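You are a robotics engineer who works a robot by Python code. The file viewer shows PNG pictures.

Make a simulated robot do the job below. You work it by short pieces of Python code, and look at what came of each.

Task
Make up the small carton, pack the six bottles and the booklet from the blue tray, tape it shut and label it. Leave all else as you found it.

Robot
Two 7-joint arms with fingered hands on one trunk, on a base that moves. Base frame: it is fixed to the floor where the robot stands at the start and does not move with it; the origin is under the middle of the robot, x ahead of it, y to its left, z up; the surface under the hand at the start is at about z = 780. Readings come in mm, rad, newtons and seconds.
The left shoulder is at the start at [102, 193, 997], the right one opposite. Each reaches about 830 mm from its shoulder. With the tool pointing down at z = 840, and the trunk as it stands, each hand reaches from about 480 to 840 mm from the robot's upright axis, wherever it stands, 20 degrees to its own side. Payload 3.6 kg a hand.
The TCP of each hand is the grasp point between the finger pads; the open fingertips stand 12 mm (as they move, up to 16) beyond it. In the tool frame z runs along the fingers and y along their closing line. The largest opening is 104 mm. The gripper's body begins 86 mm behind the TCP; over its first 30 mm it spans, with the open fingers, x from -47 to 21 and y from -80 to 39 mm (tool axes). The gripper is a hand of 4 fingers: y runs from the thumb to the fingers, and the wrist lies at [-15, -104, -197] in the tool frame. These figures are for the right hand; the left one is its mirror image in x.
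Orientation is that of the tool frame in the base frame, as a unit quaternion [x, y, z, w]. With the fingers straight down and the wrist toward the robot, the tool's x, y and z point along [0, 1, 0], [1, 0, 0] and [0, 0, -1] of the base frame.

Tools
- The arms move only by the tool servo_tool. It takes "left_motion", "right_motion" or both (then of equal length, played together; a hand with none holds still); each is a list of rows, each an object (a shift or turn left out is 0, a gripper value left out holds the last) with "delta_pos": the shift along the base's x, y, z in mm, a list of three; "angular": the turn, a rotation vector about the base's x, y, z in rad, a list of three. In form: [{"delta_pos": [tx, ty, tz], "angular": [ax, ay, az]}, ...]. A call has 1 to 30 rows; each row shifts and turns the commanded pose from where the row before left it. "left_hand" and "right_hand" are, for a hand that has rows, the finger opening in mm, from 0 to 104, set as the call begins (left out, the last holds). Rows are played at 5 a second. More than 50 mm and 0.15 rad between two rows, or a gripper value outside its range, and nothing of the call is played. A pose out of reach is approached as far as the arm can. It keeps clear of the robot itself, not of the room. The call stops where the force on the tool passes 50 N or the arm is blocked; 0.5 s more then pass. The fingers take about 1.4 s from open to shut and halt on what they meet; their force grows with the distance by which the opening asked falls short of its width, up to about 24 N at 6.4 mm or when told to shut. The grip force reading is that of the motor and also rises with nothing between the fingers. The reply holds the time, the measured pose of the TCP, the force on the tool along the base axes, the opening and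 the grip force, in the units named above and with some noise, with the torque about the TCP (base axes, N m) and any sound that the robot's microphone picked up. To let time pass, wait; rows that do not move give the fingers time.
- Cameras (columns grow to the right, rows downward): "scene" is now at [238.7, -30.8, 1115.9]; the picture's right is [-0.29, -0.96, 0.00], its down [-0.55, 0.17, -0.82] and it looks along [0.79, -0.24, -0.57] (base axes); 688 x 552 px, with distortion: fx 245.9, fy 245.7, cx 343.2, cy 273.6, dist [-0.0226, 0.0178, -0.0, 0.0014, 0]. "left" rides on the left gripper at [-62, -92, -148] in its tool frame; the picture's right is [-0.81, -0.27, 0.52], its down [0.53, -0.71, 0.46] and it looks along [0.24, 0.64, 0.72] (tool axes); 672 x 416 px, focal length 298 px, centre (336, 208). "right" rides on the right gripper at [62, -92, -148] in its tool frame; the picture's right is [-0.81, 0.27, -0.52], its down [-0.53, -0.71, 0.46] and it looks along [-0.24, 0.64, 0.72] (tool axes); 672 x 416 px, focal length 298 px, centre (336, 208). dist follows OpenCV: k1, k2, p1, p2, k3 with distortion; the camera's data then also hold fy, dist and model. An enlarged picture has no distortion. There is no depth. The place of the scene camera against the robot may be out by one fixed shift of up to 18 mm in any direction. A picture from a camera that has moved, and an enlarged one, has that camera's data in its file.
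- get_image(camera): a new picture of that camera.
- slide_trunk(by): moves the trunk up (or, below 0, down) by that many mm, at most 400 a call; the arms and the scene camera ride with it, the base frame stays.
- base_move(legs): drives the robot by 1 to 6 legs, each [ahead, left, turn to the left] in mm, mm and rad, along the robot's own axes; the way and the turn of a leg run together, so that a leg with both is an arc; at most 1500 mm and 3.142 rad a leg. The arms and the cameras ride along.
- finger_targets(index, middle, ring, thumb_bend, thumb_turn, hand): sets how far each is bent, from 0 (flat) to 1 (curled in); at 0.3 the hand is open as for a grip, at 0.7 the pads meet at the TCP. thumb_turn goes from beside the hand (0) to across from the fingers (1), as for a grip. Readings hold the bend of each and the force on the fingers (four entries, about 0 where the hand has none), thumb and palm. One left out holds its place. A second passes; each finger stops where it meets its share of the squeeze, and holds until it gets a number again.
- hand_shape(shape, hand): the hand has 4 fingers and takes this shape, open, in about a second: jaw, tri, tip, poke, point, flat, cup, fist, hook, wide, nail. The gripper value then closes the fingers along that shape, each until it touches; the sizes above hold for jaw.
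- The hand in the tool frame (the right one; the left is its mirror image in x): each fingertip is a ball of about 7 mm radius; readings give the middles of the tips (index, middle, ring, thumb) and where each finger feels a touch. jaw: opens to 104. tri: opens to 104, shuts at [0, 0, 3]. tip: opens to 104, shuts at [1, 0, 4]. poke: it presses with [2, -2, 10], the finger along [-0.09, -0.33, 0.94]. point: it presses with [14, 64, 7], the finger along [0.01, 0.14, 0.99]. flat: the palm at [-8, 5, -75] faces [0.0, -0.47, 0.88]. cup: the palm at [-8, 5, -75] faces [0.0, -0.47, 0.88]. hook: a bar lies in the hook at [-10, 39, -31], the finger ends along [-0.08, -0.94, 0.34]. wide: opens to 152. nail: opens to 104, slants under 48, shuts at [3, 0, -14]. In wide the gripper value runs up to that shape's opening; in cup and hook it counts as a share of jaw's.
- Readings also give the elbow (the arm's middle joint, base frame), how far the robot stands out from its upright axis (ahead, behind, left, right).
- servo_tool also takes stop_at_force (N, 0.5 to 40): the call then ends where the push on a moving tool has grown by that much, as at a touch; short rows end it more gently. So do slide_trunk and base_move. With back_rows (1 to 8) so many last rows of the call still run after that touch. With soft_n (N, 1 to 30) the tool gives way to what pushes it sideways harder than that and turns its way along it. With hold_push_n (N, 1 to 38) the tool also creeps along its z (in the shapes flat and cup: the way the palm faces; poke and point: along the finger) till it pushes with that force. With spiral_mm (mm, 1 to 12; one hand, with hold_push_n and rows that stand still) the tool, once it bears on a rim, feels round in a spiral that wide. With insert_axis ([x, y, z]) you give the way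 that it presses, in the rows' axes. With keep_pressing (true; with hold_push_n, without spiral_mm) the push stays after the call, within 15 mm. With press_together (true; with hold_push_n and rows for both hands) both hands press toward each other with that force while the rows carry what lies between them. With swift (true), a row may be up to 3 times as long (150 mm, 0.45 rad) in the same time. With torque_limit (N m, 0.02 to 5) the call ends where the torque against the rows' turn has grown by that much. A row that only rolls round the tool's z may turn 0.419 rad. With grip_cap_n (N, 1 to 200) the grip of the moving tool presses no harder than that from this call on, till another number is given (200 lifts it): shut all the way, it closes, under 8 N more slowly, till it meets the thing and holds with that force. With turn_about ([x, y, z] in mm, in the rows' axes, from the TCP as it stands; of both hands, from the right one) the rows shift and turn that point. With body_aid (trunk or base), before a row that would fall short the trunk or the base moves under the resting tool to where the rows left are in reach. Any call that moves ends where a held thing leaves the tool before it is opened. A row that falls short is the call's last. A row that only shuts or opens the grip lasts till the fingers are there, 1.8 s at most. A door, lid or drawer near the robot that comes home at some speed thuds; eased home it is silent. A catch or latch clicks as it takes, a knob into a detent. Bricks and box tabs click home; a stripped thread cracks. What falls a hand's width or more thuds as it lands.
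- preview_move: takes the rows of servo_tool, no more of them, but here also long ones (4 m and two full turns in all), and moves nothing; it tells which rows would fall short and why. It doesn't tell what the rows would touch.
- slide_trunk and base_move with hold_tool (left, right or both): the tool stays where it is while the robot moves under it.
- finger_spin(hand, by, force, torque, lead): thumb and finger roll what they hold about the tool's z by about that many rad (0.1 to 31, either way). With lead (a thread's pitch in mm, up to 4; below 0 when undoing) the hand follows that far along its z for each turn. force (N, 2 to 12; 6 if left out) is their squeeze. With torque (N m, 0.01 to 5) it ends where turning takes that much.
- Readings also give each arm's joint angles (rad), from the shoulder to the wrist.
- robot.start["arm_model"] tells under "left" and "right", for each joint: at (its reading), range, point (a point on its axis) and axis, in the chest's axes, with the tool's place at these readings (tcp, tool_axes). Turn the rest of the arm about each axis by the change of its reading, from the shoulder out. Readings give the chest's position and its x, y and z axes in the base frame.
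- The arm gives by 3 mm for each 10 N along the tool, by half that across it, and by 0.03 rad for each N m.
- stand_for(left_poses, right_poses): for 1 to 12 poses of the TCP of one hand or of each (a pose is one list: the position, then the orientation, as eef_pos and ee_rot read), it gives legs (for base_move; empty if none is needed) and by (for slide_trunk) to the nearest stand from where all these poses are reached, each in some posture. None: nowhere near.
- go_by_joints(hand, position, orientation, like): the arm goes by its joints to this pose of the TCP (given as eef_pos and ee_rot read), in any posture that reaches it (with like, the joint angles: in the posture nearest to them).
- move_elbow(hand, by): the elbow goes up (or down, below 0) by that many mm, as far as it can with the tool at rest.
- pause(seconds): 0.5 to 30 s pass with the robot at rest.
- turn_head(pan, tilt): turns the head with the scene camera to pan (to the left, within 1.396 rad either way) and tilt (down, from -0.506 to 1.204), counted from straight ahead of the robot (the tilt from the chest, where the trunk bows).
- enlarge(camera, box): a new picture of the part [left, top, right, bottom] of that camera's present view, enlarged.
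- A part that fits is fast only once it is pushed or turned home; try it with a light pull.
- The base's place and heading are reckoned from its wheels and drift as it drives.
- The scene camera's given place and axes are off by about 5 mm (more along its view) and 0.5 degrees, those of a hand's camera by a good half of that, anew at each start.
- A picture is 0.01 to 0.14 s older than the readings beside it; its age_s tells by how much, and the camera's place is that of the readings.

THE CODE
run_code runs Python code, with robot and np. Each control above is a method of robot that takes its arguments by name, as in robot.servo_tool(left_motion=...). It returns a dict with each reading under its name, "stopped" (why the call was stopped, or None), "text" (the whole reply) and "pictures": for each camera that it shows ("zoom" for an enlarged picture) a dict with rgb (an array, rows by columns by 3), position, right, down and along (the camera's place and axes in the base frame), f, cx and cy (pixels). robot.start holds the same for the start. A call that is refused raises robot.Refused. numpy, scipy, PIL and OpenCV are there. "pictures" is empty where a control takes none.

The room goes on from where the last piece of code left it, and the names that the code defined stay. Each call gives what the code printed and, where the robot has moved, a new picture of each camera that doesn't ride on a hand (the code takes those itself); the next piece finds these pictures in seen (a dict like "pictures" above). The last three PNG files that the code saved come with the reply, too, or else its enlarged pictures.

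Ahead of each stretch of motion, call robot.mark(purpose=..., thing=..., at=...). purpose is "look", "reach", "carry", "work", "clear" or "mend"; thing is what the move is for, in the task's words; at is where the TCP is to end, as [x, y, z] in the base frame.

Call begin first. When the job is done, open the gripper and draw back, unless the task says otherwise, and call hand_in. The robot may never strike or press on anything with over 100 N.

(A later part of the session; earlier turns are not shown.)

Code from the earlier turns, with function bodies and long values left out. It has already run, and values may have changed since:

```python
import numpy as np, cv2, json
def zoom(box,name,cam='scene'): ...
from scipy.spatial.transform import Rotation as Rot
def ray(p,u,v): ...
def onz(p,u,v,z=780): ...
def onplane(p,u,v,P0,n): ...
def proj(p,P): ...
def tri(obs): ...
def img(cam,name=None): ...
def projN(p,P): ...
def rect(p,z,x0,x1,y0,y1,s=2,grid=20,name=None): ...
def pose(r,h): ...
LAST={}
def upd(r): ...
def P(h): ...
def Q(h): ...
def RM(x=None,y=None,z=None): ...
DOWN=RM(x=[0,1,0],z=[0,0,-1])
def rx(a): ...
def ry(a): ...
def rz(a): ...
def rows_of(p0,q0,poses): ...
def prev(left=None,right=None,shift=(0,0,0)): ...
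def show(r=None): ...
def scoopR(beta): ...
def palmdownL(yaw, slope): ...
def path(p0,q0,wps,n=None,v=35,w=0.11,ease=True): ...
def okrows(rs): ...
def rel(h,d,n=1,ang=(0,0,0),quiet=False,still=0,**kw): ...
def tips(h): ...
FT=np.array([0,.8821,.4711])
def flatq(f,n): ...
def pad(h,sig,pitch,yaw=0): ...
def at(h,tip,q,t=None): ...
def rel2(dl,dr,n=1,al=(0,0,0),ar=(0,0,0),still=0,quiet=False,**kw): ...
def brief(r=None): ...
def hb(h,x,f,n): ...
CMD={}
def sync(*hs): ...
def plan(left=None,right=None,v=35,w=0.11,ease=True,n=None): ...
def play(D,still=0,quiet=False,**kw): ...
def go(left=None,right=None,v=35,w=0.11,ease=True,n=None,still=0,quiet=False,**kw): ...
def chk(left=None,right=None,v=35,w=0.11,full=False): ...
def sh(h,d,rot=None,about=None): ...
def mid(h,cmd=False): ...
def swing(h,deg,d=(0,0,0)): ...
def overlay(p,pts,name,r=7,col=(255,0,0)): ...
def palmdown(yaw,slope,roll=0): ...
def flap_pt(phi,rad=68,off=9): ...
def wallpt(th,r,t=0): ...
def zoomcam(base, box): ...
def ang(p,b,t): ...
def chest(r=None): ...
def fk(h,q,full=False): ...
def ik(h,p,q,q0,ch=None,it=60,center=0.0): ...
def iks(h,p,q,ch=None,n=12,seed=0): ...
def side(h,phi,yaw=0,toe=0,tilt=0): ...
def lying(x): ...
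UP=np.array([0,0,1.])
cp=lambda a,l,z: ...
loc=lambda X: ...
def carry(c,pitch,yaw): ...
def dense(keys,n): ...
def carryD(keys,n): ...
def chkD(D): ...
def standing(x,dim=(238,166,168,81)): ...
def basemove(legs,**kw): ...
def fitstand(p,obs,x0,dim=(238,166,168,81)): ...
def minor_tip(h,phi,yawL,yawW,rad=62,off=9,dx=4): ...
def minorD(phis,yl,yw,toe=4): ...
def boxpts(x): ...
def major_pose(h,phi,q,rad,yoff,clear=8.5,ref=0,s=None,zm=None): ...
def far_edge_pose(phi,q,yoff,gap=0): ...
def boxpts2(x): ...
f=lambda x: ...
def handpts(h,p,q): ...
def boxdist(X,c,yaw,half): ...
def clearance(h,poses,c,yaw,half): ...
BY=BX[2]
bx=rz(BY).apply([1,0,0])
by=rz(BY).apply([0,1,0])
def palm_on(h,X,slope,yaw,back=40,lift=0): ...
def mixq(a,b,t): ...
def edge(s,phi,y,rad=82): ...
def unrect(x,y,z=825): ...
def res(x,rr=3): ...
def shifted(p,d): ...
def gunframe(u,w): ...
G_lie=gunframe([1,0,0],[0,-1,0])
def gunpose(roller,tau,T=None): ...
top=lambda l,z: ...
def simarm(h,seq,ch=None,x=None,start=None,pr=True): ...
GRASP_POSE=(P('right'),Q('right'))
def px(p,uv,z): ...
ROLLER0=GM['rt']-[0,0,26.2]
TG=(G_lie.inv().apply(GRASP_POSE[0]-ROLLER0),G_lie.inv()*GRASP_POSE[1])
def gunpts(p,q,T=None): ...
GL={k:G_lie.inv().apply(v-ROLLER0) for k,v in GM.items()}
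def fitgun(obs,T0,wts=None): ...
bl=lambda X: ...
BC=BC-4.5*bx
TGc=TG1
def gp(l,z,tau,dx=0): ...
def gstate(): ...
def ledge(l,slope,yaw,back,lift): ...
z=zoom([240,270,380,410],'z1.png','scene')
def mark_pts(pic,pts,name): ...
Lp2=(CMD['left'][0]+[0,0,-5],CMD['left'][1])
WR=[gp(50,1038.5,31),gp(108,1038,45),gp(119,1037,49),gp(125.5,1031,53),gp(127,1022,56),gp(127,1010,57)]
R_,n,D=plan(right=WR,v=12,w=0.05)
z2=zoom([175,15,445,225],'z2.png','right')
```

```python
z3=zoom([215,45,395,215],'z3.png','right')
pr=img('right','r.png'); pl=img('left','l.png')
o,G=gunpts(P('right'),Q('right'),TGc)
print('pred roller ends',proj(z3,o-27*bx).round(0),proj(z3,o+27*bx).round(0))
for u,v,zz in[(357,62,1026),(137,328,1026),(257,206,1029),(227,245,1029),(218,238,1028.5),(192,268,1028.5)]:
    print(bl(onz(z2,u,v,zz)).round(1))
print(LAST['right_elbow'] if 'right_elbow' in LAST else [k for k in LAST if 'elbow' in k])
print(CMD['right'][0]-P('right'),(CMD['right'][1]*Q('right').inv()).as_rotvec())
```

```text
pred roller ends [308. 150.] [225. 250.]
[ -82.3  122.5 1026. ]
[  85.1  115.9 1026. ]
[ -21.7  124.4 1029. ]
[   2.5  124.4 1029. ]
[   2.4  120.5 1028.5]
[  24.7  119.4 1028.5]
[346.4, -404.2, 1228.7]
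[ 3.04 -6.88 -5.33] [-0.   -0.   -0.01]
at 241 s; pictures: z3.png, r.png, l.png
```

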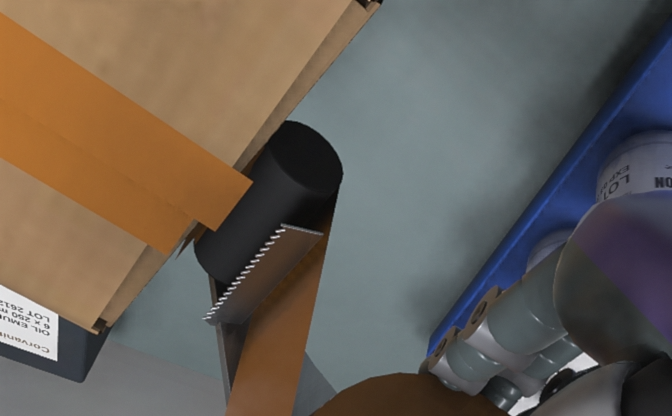

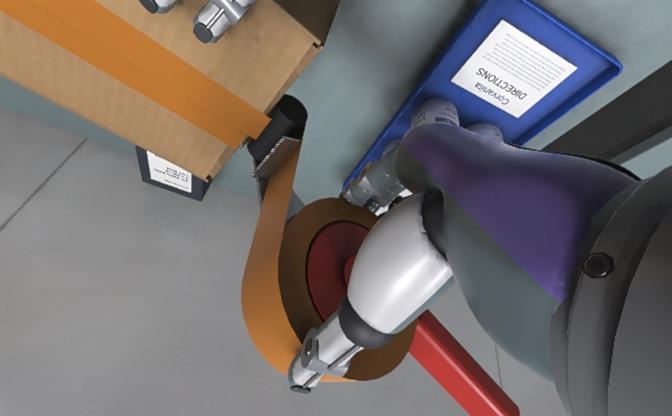

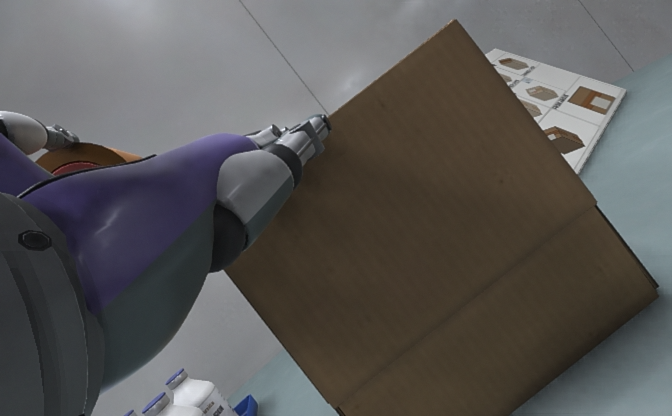

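```python
dat=[(-130.4,971.4,-9.4,[-0.1,-6.4,0.4],[-0.52,0.17,-0.23]),(-127.6,1017.8,0.4,[-0.5,-4.1,-0.2],[-0.44,0.15,-0.12]),(-58.1,1041.9,19.9,[-0.1,0,6.2],[-0.08,0.02,0.02]),(1.9,1041.1,21.5,[-0.7,-0.6,5.6],[-0.03,0.01,-0.02]),(133.5,1015.1,56.8,[-0.5,7.8,10.5],[-0.07,0.22,-0.04])]
for l,zz,tau,F,T_ in dat:
    p_,q_=gp(l,zz,tau); o=top(l,zz); Fb=F[0]*bx+F[1]*by+F[2]*UP
    Tr=np.array(T_)-np.cross(o-p_,Fb)/1000
    print(tau,'tcp rel roller',(bl(p_)-bl(o)).round(0),'residual torque (box axes)',np.array([Tr@bx,Tr@by,Tr[2]]).round(2))
print(LAST['right_contact_force'],LAST['right_wrist_torque'])
r=upd(robot.get_image(camera='right')); print(r['text'])
```

```text
-9.4 tcp rel roller [-20. -61.  93.] residual torque (box axes) [ 0.03  0.06 -0.11]
0.4 tcp rel roller [-20. -45. 102.] residual torque (box axes) [-0.03 -0.   -0.06]
19.9 tcp rel roller [-20.  -8. 111.] residual torque (box axes) [-0.13  0.11  0.02]
21.5 tcp rel roller [-20.  -5. 112.] residual torque (box axes) [ 0.01  0.04 -0.01]
56.8 tcp rel roller [-20.  61.  94.] residual torque (box axes) [-0.21  0.36 -0.16]
[1.1, 7.7, 6.4] [-0.07, 0.22, -0.04]
taken
at 241 s; pictures: none, as the robot has not moved
```

```python
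WR=[gp(131,1008,57,2),gp(131,992,57,2)]
robot.mark(purpose="work",thing="tape down the left end wall",at=[float(a) for a in WR[-1][0]])
r=go(right=WR,v=5,w=0.05,quiet=True); gstate()
z3=zoom([215,45,395,215],'z3.png','right')
```

```text
roller [  1.2 133.3 992.8] tau 56.5 lean 0.1 Fgun(box) [0.  3.2 1.3] T [0.08, 0.12, -0.02] Fleft [ 0.3 -1.4 13.5] ffR [11.0, 8.3, 5.2, 0.0, 20.1, 0.0]
at 243 s; pictures: scene, z3.png
```

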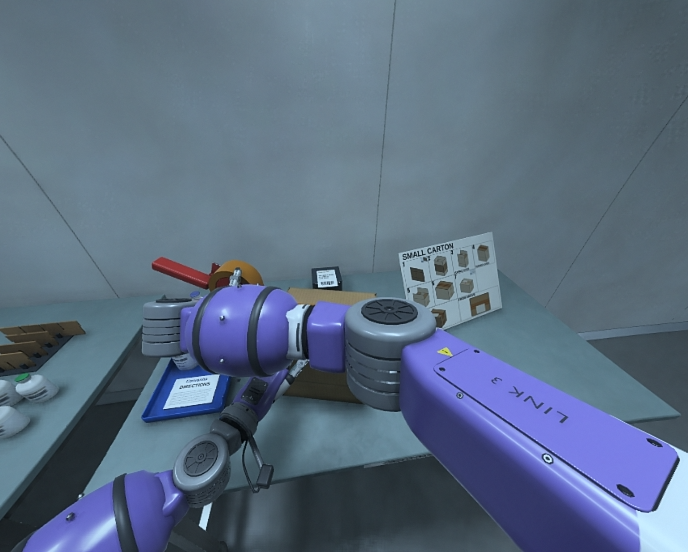

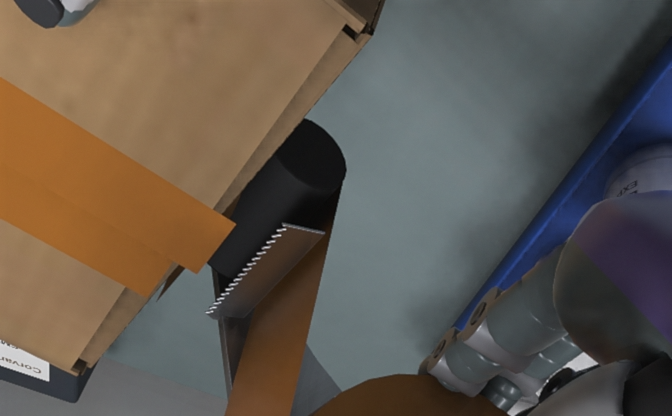

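```python
WR=[gp(130.5,970,56,2),gp(130.5,945,52,2)]
chk(right=WR+[gp(130.5,945,28,2)],v=8)
robot.mark(purpose="work",thing="tape down the left end wall",at=[float(a) for a in WR[-1][0]])
r=go(right=WR,v=7,w=0.05,quiet=True); gstate()
z3=zoom([215,45,395,215],'z3.png','right')
```

```text
13 rows: every row is in reach
  >> heard: rip
roller [  0.5 135.  946.4] tau 51.3 lean 0.2 Fgun(box) [-0.   5.3  0.7] T [0.2, 0.02, -0.01] Fleft [-0.4 -1.  15.5] ffR [9.7, 8.1, 5.5, 0.1, 19.4, 0.1]
at 245 s; pictures: scene, z3.png
```

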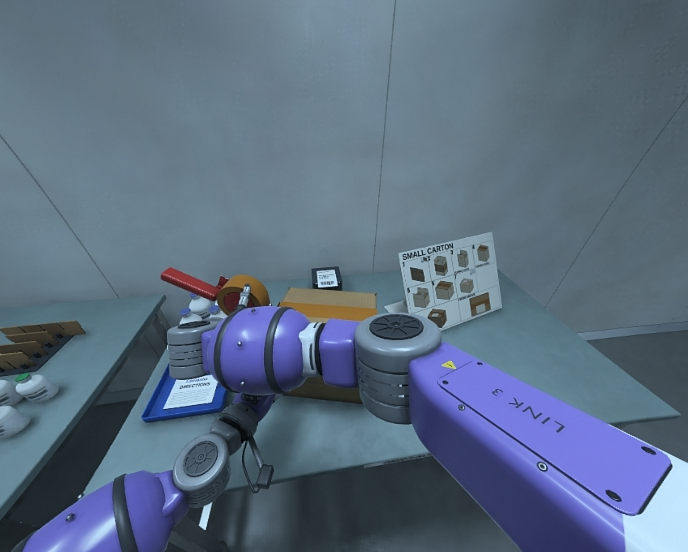

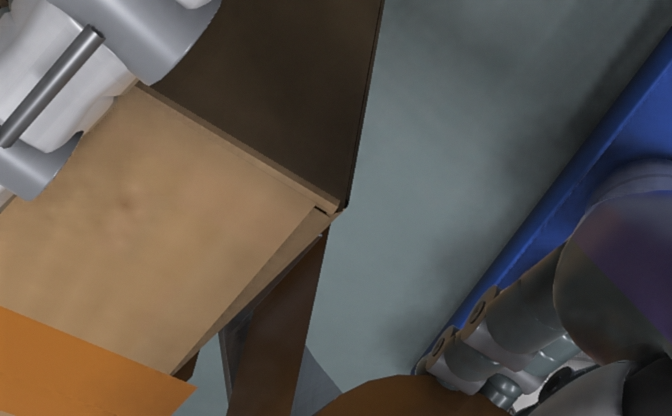

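```python
WR=[gp(131.5,947,44,2),gp(131.5,948,36,2)]
robot.mark(purpose="work",thing="cut the tape with the gun's blade",at=[float(a) for a in WR[-1][0]])
r=go(right=WR,v=9,w=0.04,quiet=True); gstate()
pr=img('right','r.png')
```

```text
roller [  0.  136.3 948.6] tau 35.3 lean 0.2 Fgun(box) [0.6 3.6 0.3] T [0.31, -0.01, -0.01] Fleft [ 0.4 -1.8 14.8] ffR [9.6, 8.3, 5.8, 0.0, 19.2, 0.0]
at 247 s; pictures: scene, r.png
```

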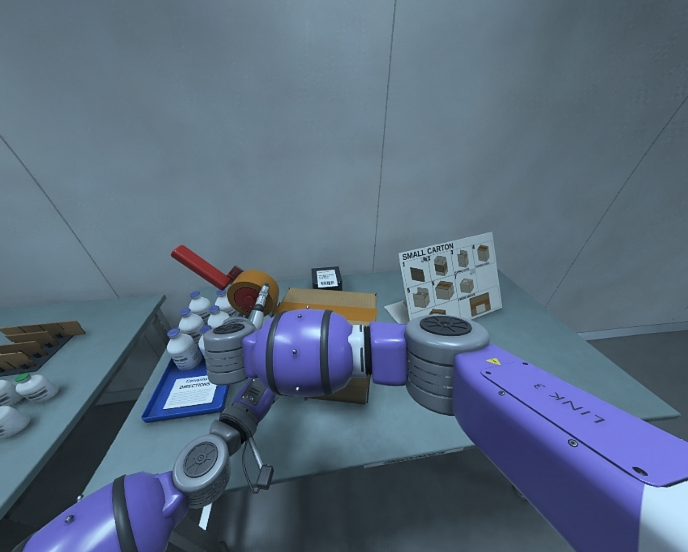

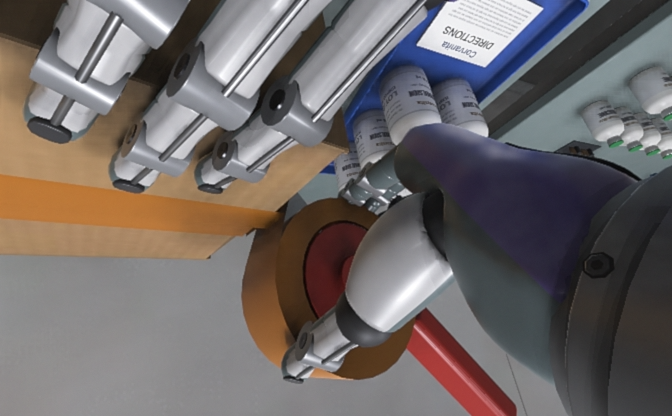

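```python
WR=[gp(132,954,31,2),gp(132.5,961,26,2)]
chk(right=WR,v=6,w=0.035)
robot.mark(purpose="work",thing="cut the tape with the gun's blade",at=[float(a) for a in WR[-1][0]])
r=go(right=WR,v=6,w=0.035,quiet=True); gstate()
pr=img('right','r.png'); z=zoom([215,255,325,365],'z1.png','scene')
```

```text
6 rows: every row is in reach
roller [ -1.1 139.2 961.5] tau 25.0 lean 0.2 Fgun(box) [0.1 8.1 1.4] T [0.27, 0.0, -0.06] Fleft [-0.6 -2.3 13.2] ffR [10.3, 9.1, 6.0, 0.1, 17.8, 0.0]
at 249 s; pictures: scene, r.png, z1.png
```

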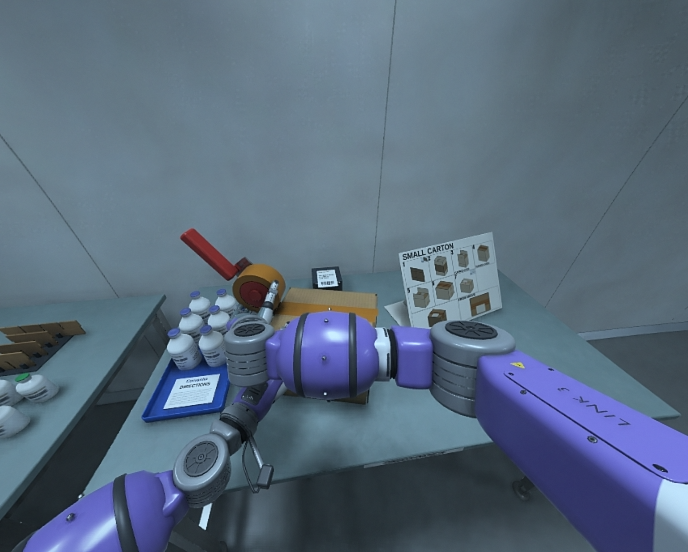

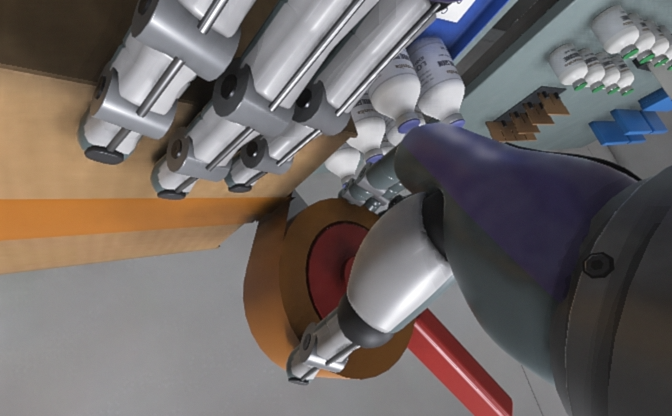

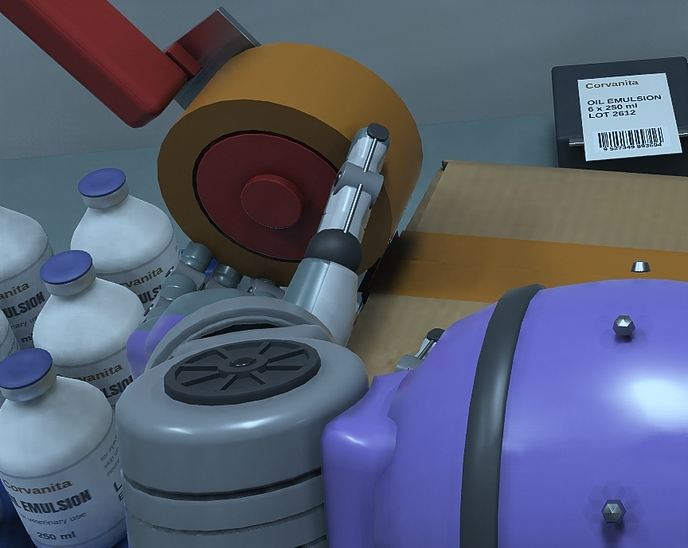

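```python
WR=[gp(133,954,30.5,2),gp(132,946,35.5,2),gp(132,938,39.5,2)]
robot.mark(purpose="work",thing="cut the tape with the gun's blade",at=[float(a) for a in WR[-1][0]])
r=go(right=WR,v=6,w=0.05,quiet=True); gstate()
pr=img('right','r.png')
```

```text
>> heard: snap
roller [ -0.7 134.6 938.6] tau 38.6 lean 0.1 Fgun(box) [0.9 2.8 1.7] T [0.17, 0.03, 0.01] Fleft [-1.6 -1.1 13.5] ffR [9.0, 8.4, 5.3, 0.1, 18.1, 0.0]
at 251 s; pictures: scene, r.png
```

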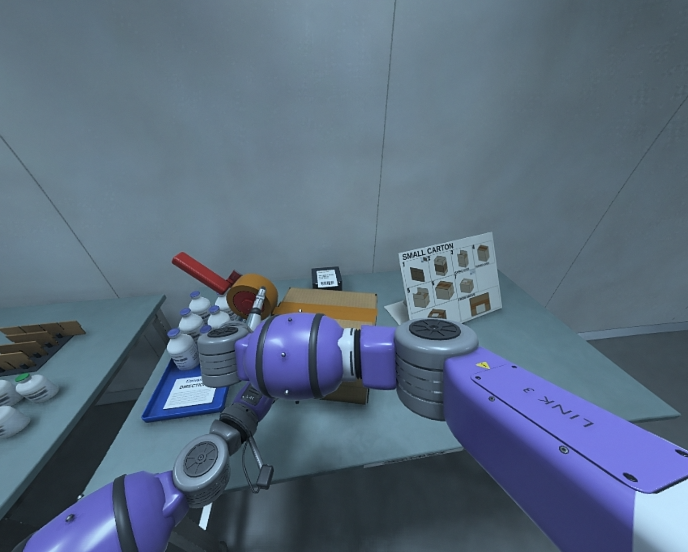

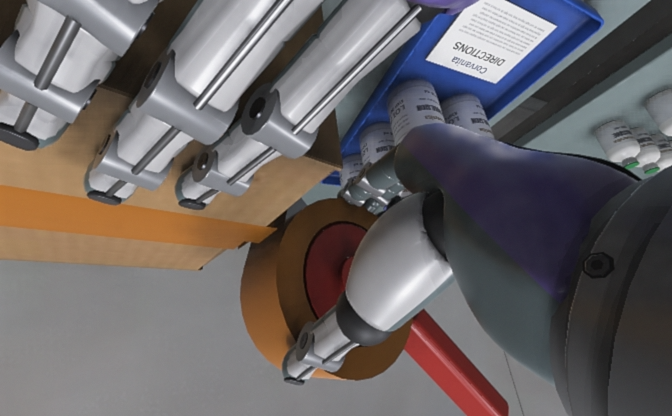

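```python
print(GL); print(G_lie.as_matrix().round(3),ROLLER0,GRASP_POSE)
print(TG[0],TG[1].as_matrix().round(3)); print(TGc[0],TGc[1].as_matrix().round(3))
print(LAST['trunk travel'] if 'trunk travel' in LAST else [k for k in LAST])
pl_=(ROLLER0+G_lie.apply(TGc[0]),G_lie*TGc[1]); print(pl_[0],pl_[1].as_matrix().round(3))
print(robot.stand_for(right_poses=[list(pl_[0])+list(pl_[1].as_quat())])['text'])
```

```text
{'rt': array([  0. ,   0. , -26.2]), 'bt': array([-22.78,  14.92, -24.5 ]), 'bb': array([-22.78,  16.62,  24.5 ]), 'bs': array([-11.41,  21.69, -24.5 ]), 'hub': array([-45.52, 112.76, -31.5 ]), 'hend': array([  8.98, 296.76,   1.5 ]), 'roll': array([-45.52, 112.76, -24.5 ])}
[[ 1.  0.  0.]
 [ 0. -1.  0.]
 [ 0.  0. -1.]] [ 609.02 -632.24  813.5 ] (array([ 563.2, -734.4,  828.1]), Rotation.from_matrix(array([[-0.42,  0.91,  0.01],
                            [ 0.91,  0.42,  0.  ],
                            [-0.  ,  0.01, -1.  ]])))
[-45.82 102.16 -14.6 ] [[-0.42  0.91  0.01]
 [-0.91 -0.42 -0.  ]
 [ 0.   -0.01  1.  ]]
[-45.27 102.09 -19.82] [[-0.4   0.92  0.04]
 [-0.91 -0.4   0.11]
 [ 0.12  0.01  0.99]]
['stopped', 't', 'left_eef_pos', 'left_ee_rot', 'left_contact_force', 'left_wrist_torque', 'left_finger_gap', 'left_grasp_force', 'left_shape', 'left_bend', 'left_finger forces', 'left_fingertips', 'left_joint angles', 'left_elbow', 'right_eef_pos', 'right_ee_rot', 'right_contact_force', 'right_wrist_torque', 'right_finger_gap', 'right_grasp_force', 'right_shape', 'right_bend', 'right_finger forces', 'right_fingertips', 'right_joint angles', 'right_elbow', 'trunk travel left (down, up)', 'robot x, y, heading', 'stands out', 'chest position', 'chest axes', 'head pan, tilt', "left joints allow a turn about the tool's z of", 'left_touch', 'stopped in row 7 (left hand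)', 'left_mean force', 'right_mean force', "right joints allow a turn about the tool's z of", 'right_touch', 'stopped in row 5 (right hand)', 'right hand out of reach, approached as far as the arm can', 'stopped in row 10 (left hand)', 'stopped in row 4 (left hand)', 'heard', 'taken']
[ 563.75 -734.33  833.32] [[-0.4   0.92  0.04]
 [ 0.91  0.4  -0.11]
 [-0.12 -0.01 -0.99]]
legs: []
by: -100.0
at 251 s; pictures: scene
```

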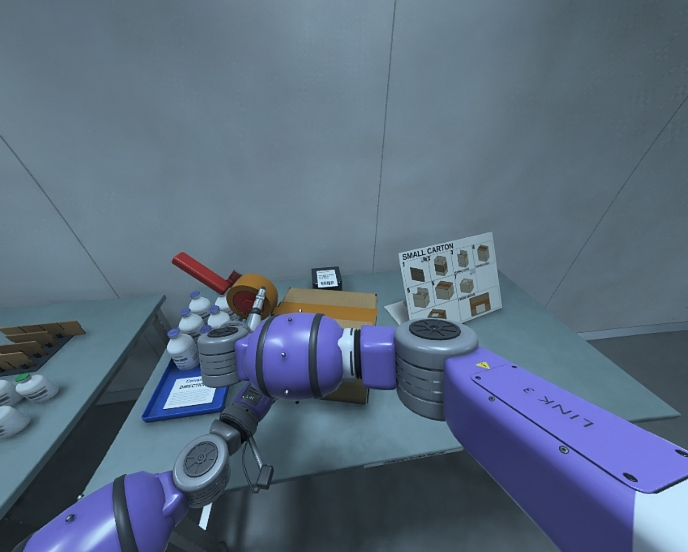

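```python
def chestat(zc,bxp,byp=-323.8):
    xs=np.interp(zc,[997,1158,1312],[82,55,-15]);pt=np.interp(zc,[997,1158,1312],[0.0,0.0,-0.137])
    return np.array([bxp+xs,byp,zc]),Rot.from_rotvec([0,pt,0]).as_matrix()
def fliphand(h,c,phi,yaw,ahead=45,toe=0,half=119):
    s=1 if h=='right' else -1
    q=side(h,phi,yaw,toe);f=q.apply(FT)
    return at(h,np.array(c)+rz(yaw).apply([0,-s*(half+7),0])+ahead*(rz(yaw)*ry(-phi)).apply([1,0,0]),q)
def evalflip(h,ch,keys,x0,n=22):
    x=np.array(x0);worst=0;mg=9;low=2000;jump=0
    for i,k in enumerate([np.array(keys[0],float)]+dense(keys,n)):
        p_,q_=fliphand(h,k[:3],k[3],k[4])
        x1,e,el,m=ik(h,p_,q_,x,ch,center=0.3,it=40 if i==0 else 14)
        if i: jump=max(jump,np.abs(x1-x).max())
        x=x1;worst=max(worst,e);mg=min(mg,m)
        low=min(low,min(X[2]-r_ for X,r_ in handpts(h,p_,q_)))
    return round(worst,1),round(mg,2),round(low),round(jump,2)
import time;t0=time.time()
for zc in(1312,1230,1158,1080):
  for bxp in(60,130):
    for ph in(45,60):
        ch=chestat(zc,bxp)
        keys=[[608,-337,946,ph,-12],[570,-330,1000,ph-60,-6],[520,-325,960,ph-125,0],[480,-325,866,ph-180,0]]
        p_,q_=fliphand('right',keys[0][:3],ph,-12)
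        sol=iks('right',p_,q_,ch,n=5)
        print(zc,bxp,ph,[evalflip('right',ch,keys,s_[0]) for s_ in sol[:3]])
print(time.time()-t0)
```

```text
1312 60 45 []
1312 60 60 []
1312 130 45 [(np.float64(0.0), 0.2, 727, np.float64(0.49)), (np.float64(278.9), 0.0, 727, np.float64(0.76))]
1312 130 60 []
1230 60 45 [(np.float64(0.0), 0.13, 727, np.float64(0.58)), (np.float64(307.3), 0.0, 727, np.float64(0.73))]
1230 60 60 [(np.float64(0.0), 0.12, 692, np.float64(0.48)), (np.float64(298.8), 0.0, 692, np.float64(0.72))]
1230 130 45 [(np.float64(65.6), 0.0, 727, np.float64(0.59)), (np.float64(742.6), 0.0, 727, np.float64(1.66)), (np.float64(827.0), 0.0, 727, np.float64(1.53))]
1230 130 60 [(np.float64(72.2), 0.0, 692, np.float64(0.41)), (np.float64(801.8), 0.0, 692, np.float64(1.26))]
1158 60 45 [(np.float64(593.9), 0.0, 727, np.float64(1.53)), (np.float64(593.8), 0.0, 727, np.float64(1.13)), (np.float64(593.9), 0.0, 727, np.float64(1.53))]
1158 60 60 [(np.float64(72.7), 0.0, 692, np.float64(0.45)), (np.float64(811.5), 0.0, 692, np.float64(1.61)), (np.float64(652.7), 0.0, 692, np.float64(1.01))]
1158 130 45 [(np.float64(609.3), 0.0, 727, np.float64(1.15)), (np.float64(1516.1), 0.0, 727, np.float64(2.29)), (np.float64(609.3), 0.0, 727, np.float64(1.26))]
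1158 130 60 [(np.float64(293.2), 0.0, 692, np.float64(0.47)), (np.float64(1553.4), 0.0, 692, np.float64(3.89)), (np.float64(1496.9), 0.0, 692, np.float64(3.36))]
1080 60 45 [(np.float64(608.7), 0.0, 727, np.float64(1.31)), (np.float64(608.7), 0.0, 727, np.float64(1.39)), (np.float64(151.9), 0.0, 727, np.float64(0.6))]
1080 60 60 [(np.float64(169.4), 0.0, 692, np.float64(0.5)), (np.float64(610.5), 0.0, 692, np.float64(1.52)), (np.float64(610.5), 0.0, 692, np.float64(1.23))]
1080 130 45 [(np.float64(813.4), 0.0, 727, np.float64(0.86)), (np.float64(1054.5), 0.0, 727, np.float64(0.95)), (np.float64(474.9), 0.0, 727, np.float64(0.52))]
1080 130 60 [(np.float64(1016.4), 0.0, 692, np.float64(1.84)), (np.float64(614.2), 0.0, 692, np.float64(0.71)), (np.float64(1199.1), 0.0, 692, np.float64(3.2))]
12.811299085617065
at 251 s; pictures: none, as the robot has not moved
```

```python
ch=chestat(1200,60.8)
K1=[[608,-337,946,-8,-12],[598,-336,985,-32,-9],[585,-335,965,-66,-4],[575,-335,890,-92,0],[575,-335,864,-98,0]]
K2=[[575,-335,863,-8,0],[575,-335,905,-30,0],[575,-335,915,-55,0],[575,-335,895,-85,0],[575,-335,864,-98,0]]
for h in('left','right'):
    for K in(K1,K2):
        p_,q_=fliphand(h,K[0][:3],K[0][3],K[0][4]); sol=iks(h,p_,q_,ch,n=6)
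        print(h,[(s_[0].round(1).tolist(),evalflip(h,ch,K,s_[0])) for s_ in sol[:2]])
Lpre=fliphand('left',[598,-335,946+110],-8,-12,toe=5,half=160)
E=(np.array([560,-725,985.]),pl_[1])
Dp=gp(-150,1080,0)
WR=[gp(156,950,44),gp(162,1055,36),gp(40,1085,16),Dp,((Dp[0]+E[0])/2+[0,-15,20],mixq(Dp[1],E[1],0.5)),E]
R_,n,D=plan(right=WR,v=40,w=0.13); print(n)
k=11
L1=(CMD['left'][0]+[0,0,35]-15*bx,CMD['left'][1]); L2=((L1[0]+Lpre[0])/2+[-15,25,10],mixq(L1[1],Lpre[1],0.45))
DL=[CMD['left']]*k+path(*CMD['left'],[L1,L2,Lpre],n=n-k)
D['left']=DL
print(clearance('left',DL[k:],np.r_[BC[:2],904],BY,[83,122,125]))
for p_,q_ in D['right'][::2]:
    o,G=gunpts(p_,q_,TGc); print(bl(o).round(0),o.round(0),(o+G.apply(GL['hend'])).round(0))
chkD({h:d[:30] for h,d in D.items()})
```

```text
left [([0.0, 0.4, -0.3, 1.9, 1.0, -0.5, 1.1], (np.float64(0.0), 0.36, 811, np.float64(0.16))), ([0.0, 0.5, -0.3, 1.9, -2.2, 0.4, -1.9], (np.float64(0.0), 0.36, 811, np.float64(0.16)))]
left [([-0.3, 0.2, -0.3, 1.9, 0.7, -0.2, 1.1], (np.float64(0.0), 0.29, 811, np.float64(0.17))), ([0.2, 0.8, -1.1, 1.9, 2.1, 0.6, 0.3], (np.float64(243.1), 0.0, 811, np.float64(0.45)))]
right [([-0.2, 0.3, -0.3, 2.2, -0.3, -0.5, 2.1], (np.float64(0.0), 0.15, 811, np.float64(0.16))), ([0.4, 0.8, -1.1, 2.2, 2.4, 0.9, -0.0], (np.float64(336.8), 0.0, 811, np.float64(0.6)))]
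right [([-0.3, 0.3, -0.2, 1.9, 0.8, -0.2, 1.0], (np.float64(0.0), 0.29, 811, np.float64(0.18))), ([0.2, 0.9, -1.1, 1.9, 2.0, 0.5, 0.4], (np.float64(263.6), 0.0, 811, np.float64(0.51)))]
30
[1, 24, 29, 33, 35, 38, 43, 49, 53, 55, 56, 57, 57, 56, 53, 50, 46, 41, 38]
[  1. 151. 944.] [ 640. -189.  944.] [ 684.   12. 1158.]
[  -0.  161. 1015.] [ 642. -179. 1015.] [ 684.   11. 1239.]
[   0.  155. 1064.] [ 640. -185. 1064.] [ 676.  -24. 1311.]
[   0.   89. 1080.] [ 627. -250. 1080.] [ 653. -131. 1351.]
[  -0.   17. 1085.] [ 611. -320. 1085.] [ 630. -241. 1371.]
[  -3.  -61. 1084.] [ 592. -396. 1084.] [ 605. -345. 1377.]
[  -3. -129. 1081.] [ 578. -462. 1081.] [ 585. -440. 1377.]
[  -1. -165. 1077.] [ 573. -498. 1077.] [ 597. -516. 1372.]
[  -1. -185. 1066.] [ 568. -518. 1066.] [ 625. -590. 1348.]
[   1. -200. 1052.] [ 567. -532. 1052.] [ 647. -659. 1308.]
[   5. -212. 1039.] [ 569. -546. 1039.] [ 661. -724. 1257.]
[  13. -227. 1026.] [ 573. -562. 1026.] [ 664. -786. 1198.]
[  24. -242. 1011.] [ 581. -579. 1011.] [ 659. -839. 1131.]
[  37. -259.  993.] [ 590. -598.  993.] [ 644. -882. 1058.]
[  53. -276.  971.] [ 602. -618.  971.] [ 621. -914.  983.]
True every row is in reach
at 251 s; pictures: scene
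```

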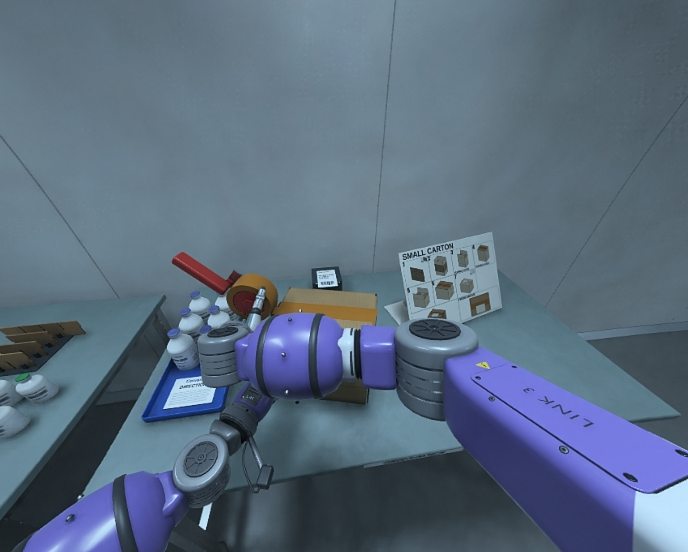

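```python
robot.mark(purpose="carry",thing="tape gun back to its place",at=[float(a) for a in pl_[0]])
r=play({'right':D['right'][:4]},quiet=True); gstate()
z3=zoom([215,45,395,215],'z3.png','right'); pr=img('right','r.png')
```

```text
roller [  -4.4  159.8 1054.2] tau 36.6 lean 0.1 Fgun(box) [ 0.2  0.5 -0.3] T [-0.11, 0.16, -0.01] Fleft [-0.4 -1.8 14.4] ffR [7.2, 9.3, 5.1, 0.1, 16.8, 0.1]
at 252 s; pictures: scene, z3.png, r.png
```

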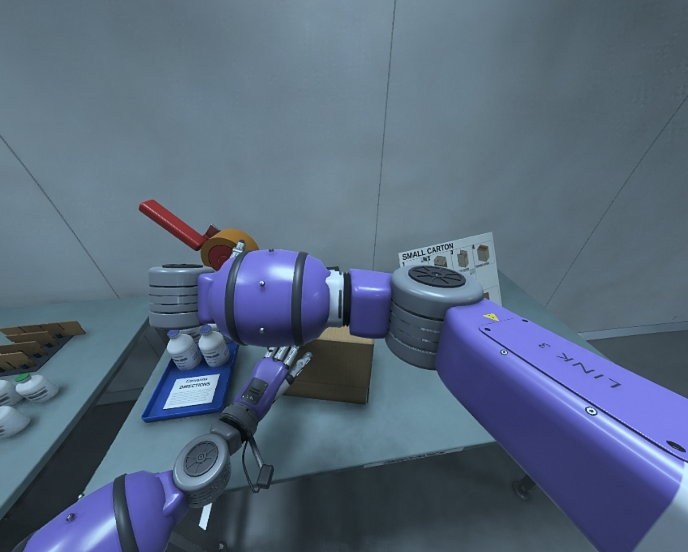

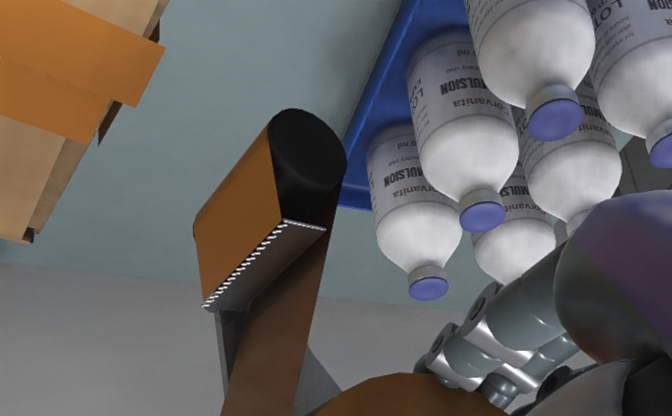

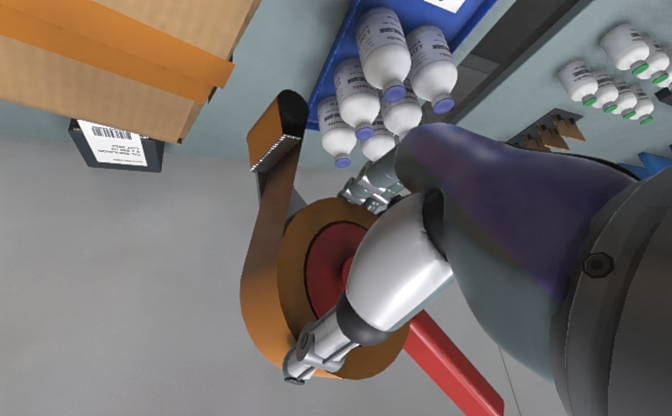

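```python
T2=fitgun([(z3,'rt',np.array([307,149]),1),(z3,'bt',np.array([283,219]),1),(z3,'bb',np.array([204,305]),1),(z3,'bs',np.array([326,229]),1)],TGc)
r=play({h:d[4:] for h,d in D.items()},quiet=False)
z=zoom([260,260,400,410],'z1.png','scene'); pl=img('left','l.png'); z3=zoom([215,45,395,215],'z3.png','right')
```

```text
shift [ 0.92  0.86 -0.4 ] rot [-2.78  2.92 -2.5 ] res [ 0.2 -0.1  0.2  0.1 -0.   0.1 -0.4 -0.1]
  >> heard: thud
  >> stopped in row 18 (right hand): the held thing left the tool; the commanded pose is now the measured one
t 256.3 stopped in row 18 (right hand): the held thing left the tool; the commanded pose is now the measured one
left [522.7, -207.7, 1032.9] F [0.4, 0.0, -0.4] ff [0.0, 0.0, 0.0, 0.0, 0.0, 0.0] bend [0.0, 0.0, 0.0, 0.32, 0.0]
   tips [[593.3, -195.2, 1102.2], [611.0, -183.1, 1089.5], [609.1, -163.8, 1073.9], [542.6, -201.3, 1114.8]]
right [550.7, -620.6, 1126.8] F [0.8, 0.1, 0.2] ff [0.0, 0.0, 0.0, 0.0, 0.0, 0.0] bend [0.41, 0.5, 0.39, 0.44, 0.99]
   tips [[573.9, -583.8, 1116.9], [575.3, -596.1, 1133.2], [585.4, -583.9, 1147.5], [533.4, -657.5, 1128.4]]
at 257 s; pictures: scene, z1.png, l.png, z3.png
```

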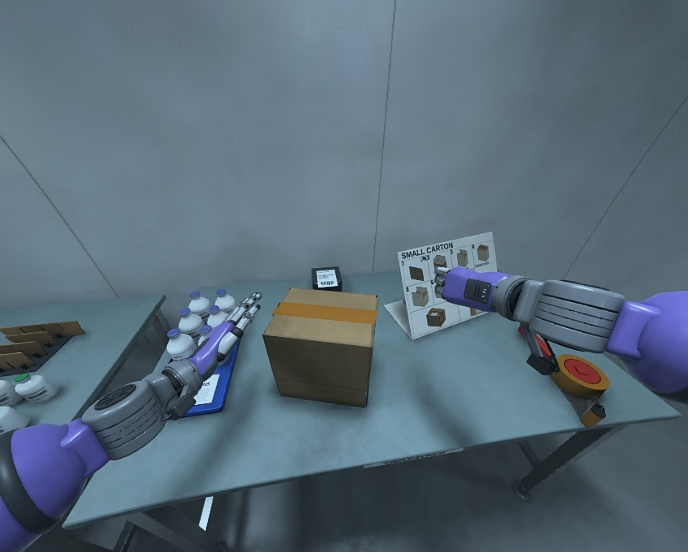

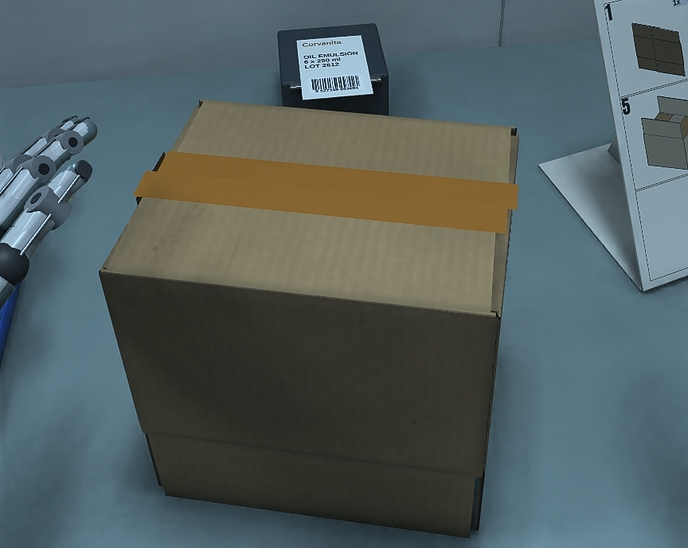

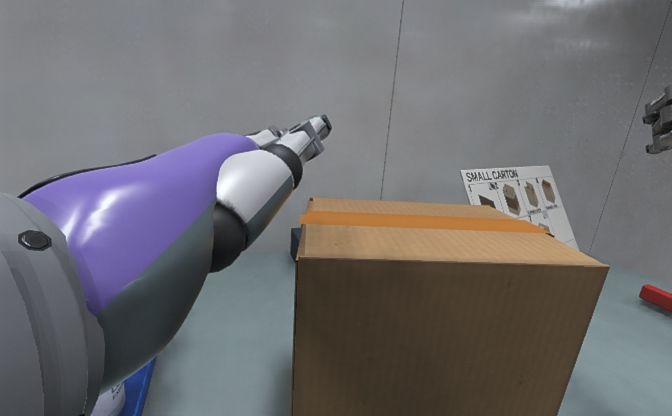

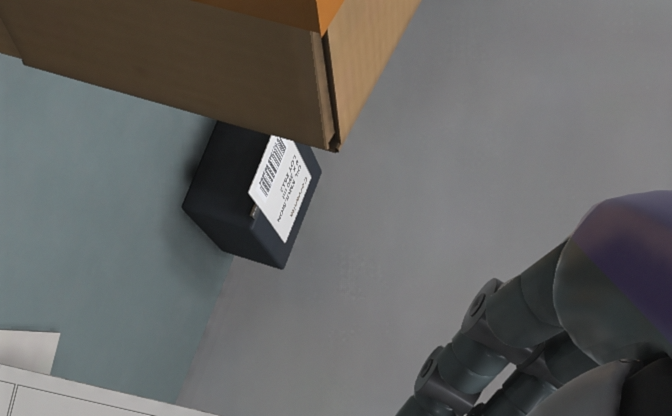

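```python
p=img('scene','s.png'); zg=zoom([495,305,645,445],'zg.png','scene'); pr=img('right','r.png')
```

```text
at 258 s; pictures: s.png, zg.png, r.png
```

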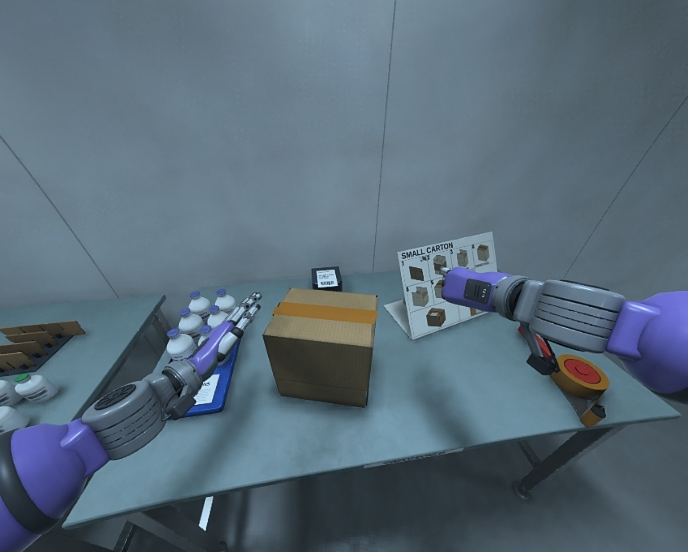

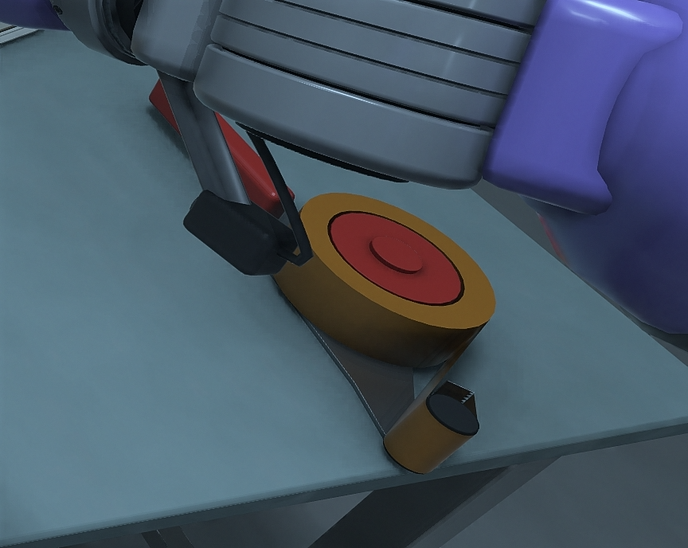

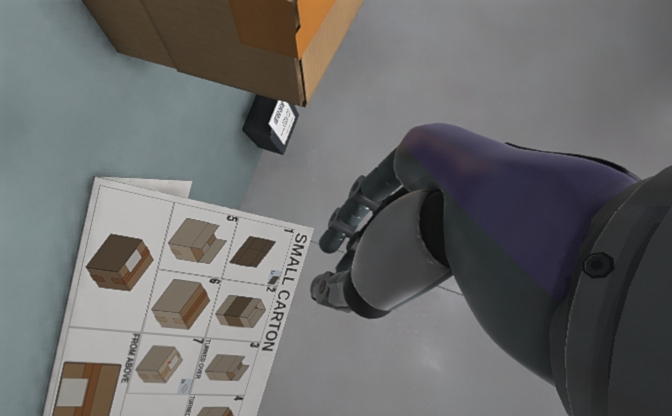

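```python
hub=onz(zg,397,251,845); rt=onz(zg,453,412,839.7); bt=onz(zg,474,390,838)
print(hub,rt,np.linalg.norm(hub[:2]-rt[:2]),onz(zg,155,88,825))
a=np.degrees(np.arctan2(*(hub-rt)[1::-1])); a0=np.degrees(np.arctan2(*(G_lie.apply(GL['hub']))[1::-1])); print(a,a0,a-a0)
print('card',onz(p,411,338,783),proj(p,np.array([839,-578,1048.])))
print('edge',onz(zg,100,532,780),onz(zg,680,418,780),onz(zg,600,282,780))
print(LAST['right_shape'],LAST['right_finger_gap'],LAST['right_bend'])
```

```text
[  508.66 -1023.83   845.  ] [ 406.9 -964.2  839.7] 117.94764028273241 [ 685.74 -982.17  825.  ]
-30.36926074612513 -111.98357974064243 81.6143189945173
card [ 712.9  -623.87  783.  ] [397.15 252.77]
edge [ 387.43 -744.94  780.  ] [  411.25 -1174.15   780.  ] [  505.79 -1227.87   780.  ]
wide 65.7 [0.41, 0.5, 0.39, 0.44, 0.99]
at 258 s; pictures: none, as the robot has not moved
```

```python
gc=np.array([507,-1024,0.])
for zc in(1200,1158):
  ch=chestat(zc,60.8)
  for psi in(-20,-35):
    q1=rz(psi)*DOWN; q2=rz(psi-81.6)*DOWN
    print(zc,psi)
    simarm('right',[(gc+[0,0,900]+q1.apply([8,0,0]),q1),(gc+[0,0,812]+q1.apply([8,0,0]),q1),(np.array([565,-744,830])+q2.apply([8,0,0]),q2)],ch=ch,start=(P('right')-[0,0,1312-zc],Q('right')))
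q1=rz(-35)*DOWN
chk(right=[(gc+[0,0,1010]+q1.apply([8,0,0]),q1)],left=[Lpre])
```

```text
1200 -20
[  510. -1016.   900.] [ 0.71  1.39 -0.9   0.87  1.76 -0.74 -0.31] 0.0 [ 184. -819. 1155.] 0.84 wrist [ 407. -995. 1097.]
[  510. -1016.   812.] [ 0.61  1.17 -0.78  0.59  1.82 -0.67 -0.56] 0.0 [ 217. -796. 1101.] 0.55 wrist [ 407. -995. 1009.]
[ 573. -746.  830.] [ 0.88  0.83 -1.08  1.32  0.63 -1.82  2.15] 0.0 [ 307. -729. 1073.] 0.18 wrist [ 579. -641. 1027.]
1200 -35
[  512. -1017.   900.] [ 0.76  1.42 -1.01  1.01  1.45 -0.7   0.24] 0.0 [ 178. -821. 1163.] 0.97 wrist [ 418. -970. 1097.]
[  512. -1017.   812.] [ 0.64  1.25 -1.    0.79  1.53 -0.54  0.11] 0.0 [ 205. -805. 1116.] 0.75 wrist [ 418. -970. 1009.]
[ 572. -748.  830.] [ 0.99  0.77 -1.19  1.15  0.77 -1.87  2.34] 0.0 [ 330. -715. 1085.] 0.14 wrist [ 605. -648. 1027.]
1158 -20
[  510. -1016.   900.] [ 0.6   1.51 -0.75  1.01  1.76 -0.79 -0.25] 0.0 [ 174. -827. 1139.] 0.98 wrist [ 407. -995. 1097.]
[  510. -1016.   812.] [ 0.49  1.36 -0.74  0.86  1.82 -0.65 -0.38] 0.0 [ 194. -818. 1094.] 0.83 wrist [ 407. -995. 1009.]
[ 573. -746.  830.] [ 0.94  0.93 -1.05  1.5   0.69 -1.93  2.17] 0.0 [ 312. -750. 1047.] 0.07 wrist [ 579. -641. 1027.]
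1158 -35
[  512. -1017.   900.] [ 0.75  1.54 -0.94  1.14  1.47 -0.76  0.27] 0.0 [ 170. -828. 1146.] 1.02 wrist [ 418. -970. 1097.]
[  512. -1017.   812.] [ 0.63  1.42 -0.99  1.    1.51 -0.57  0.24] 0.0 [ 190. -821. 1110.] 0.97 wrist [ 418. -970. 1009.]
[ 572. -748.  830.] [ 1.1   0.89 -1.24  1.35  0.88 -1.96  2.4 ] 0.0 [ 334. -741. 1067.] 0.05 wrist [ 605. -648. 1027.]
19 rows: every row is in reach
at 258 s; pictures: scene
```

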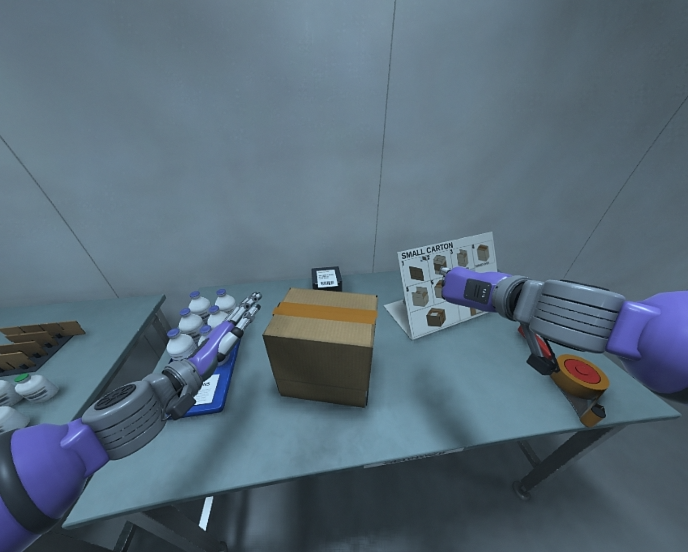

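```python
q1=rz(-15)*DOWN
pre=(gc+[0,0,1012]+q1.apply([8,0,0]),q1)
robot.mark(purpose="mend",thing="tape gun that fell on the table",at=[float(a) for a in pre[0]-[0,0,112]])
sync()
r=go(right=[pre],left=[Lpre],v=40,w=0.13,right_hand=140,quiet=True)
r=upd(robot.slide_trunk(by=-112)); sync(); brief(r); print(LAST['chest position'])
pr=img('right','r.png'); pl=img('left','l.png')
```

```text
t 263.8 None
left [580.0, -220.5, 960.8] F [-1.2, 0.6, 0.5] ff [0.0, 0.1, 0.1, 0.0, 0.1, 0.0] bend [0.0, 0.0, 0.0, 0.32, 0.0]
   tips [[670.2, -178.0, 962.6], [677.8, -180.9, 939.1], [665.6, -176.9, 917.8], [632.4, -164.9, 996.9]]
right [509.6, -1015.7, 899.3] F [0.1, 0.5, -0.5] ff [0.0, 0.0, 0.1, 0.0, 0.0, 0.0] bend [0.19, 0.2, 0.18, 0.0, 1.0]
   tips [[585.6, -1029.4, 908.7], [580.2, -1046.2, 908.0], [578.4, -1063.3, 911.5], [434.8, -995.1, 908.6]]
[109.5, -325.7, 1196.3]
at 264 s; pictures: scene, r.png, l.png
```

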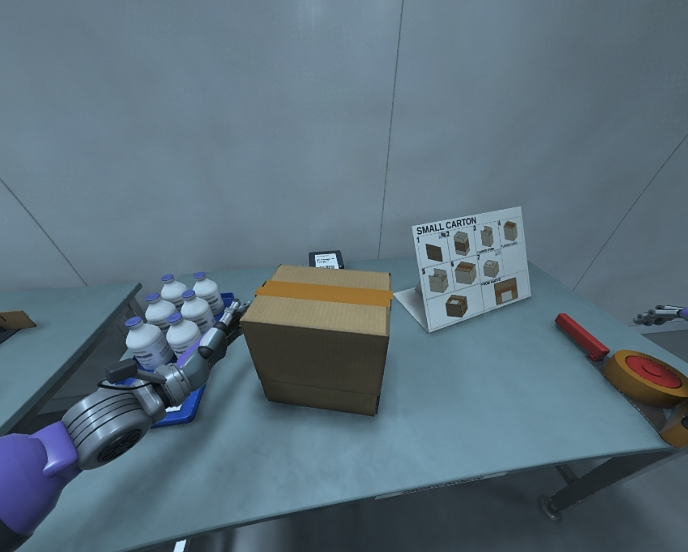

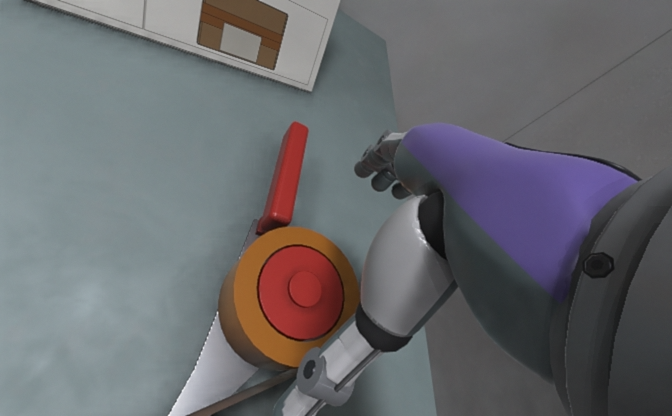

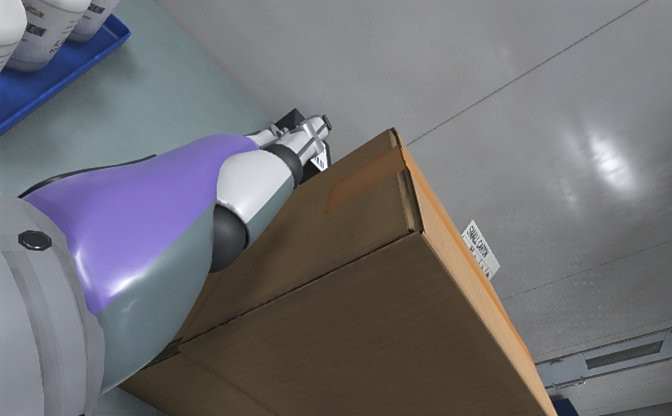

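```python
z3=zoom([180,190,420,400],'z3.png','right'); zg=zoom([540,295,688,455],'zg.png','scene')
print(onz(pr,306,288,845),onz(pr,299,124,825))
from PIL import Image,ImageDraw
def circ(c,r,zz,n=24): return [np.array([c[0]+r*np.cos(a),c[1]+r*np.sin(a),zz]) for a in np.linspace(0,2*np.pi,n,endpoint=False)]
c=onz(pr,306,288,845)
mark_pts(z3,circ(c,53,838)+[c],'z3.png'); mark_pts(zg,circ(c,53,838)+[c],'zg.png')
```

```text
[  511.84 -1024.04   845.  ] [  702.48 -1002.01   825.  ]
at 264 s; pictures: z3.png, zg.png
```

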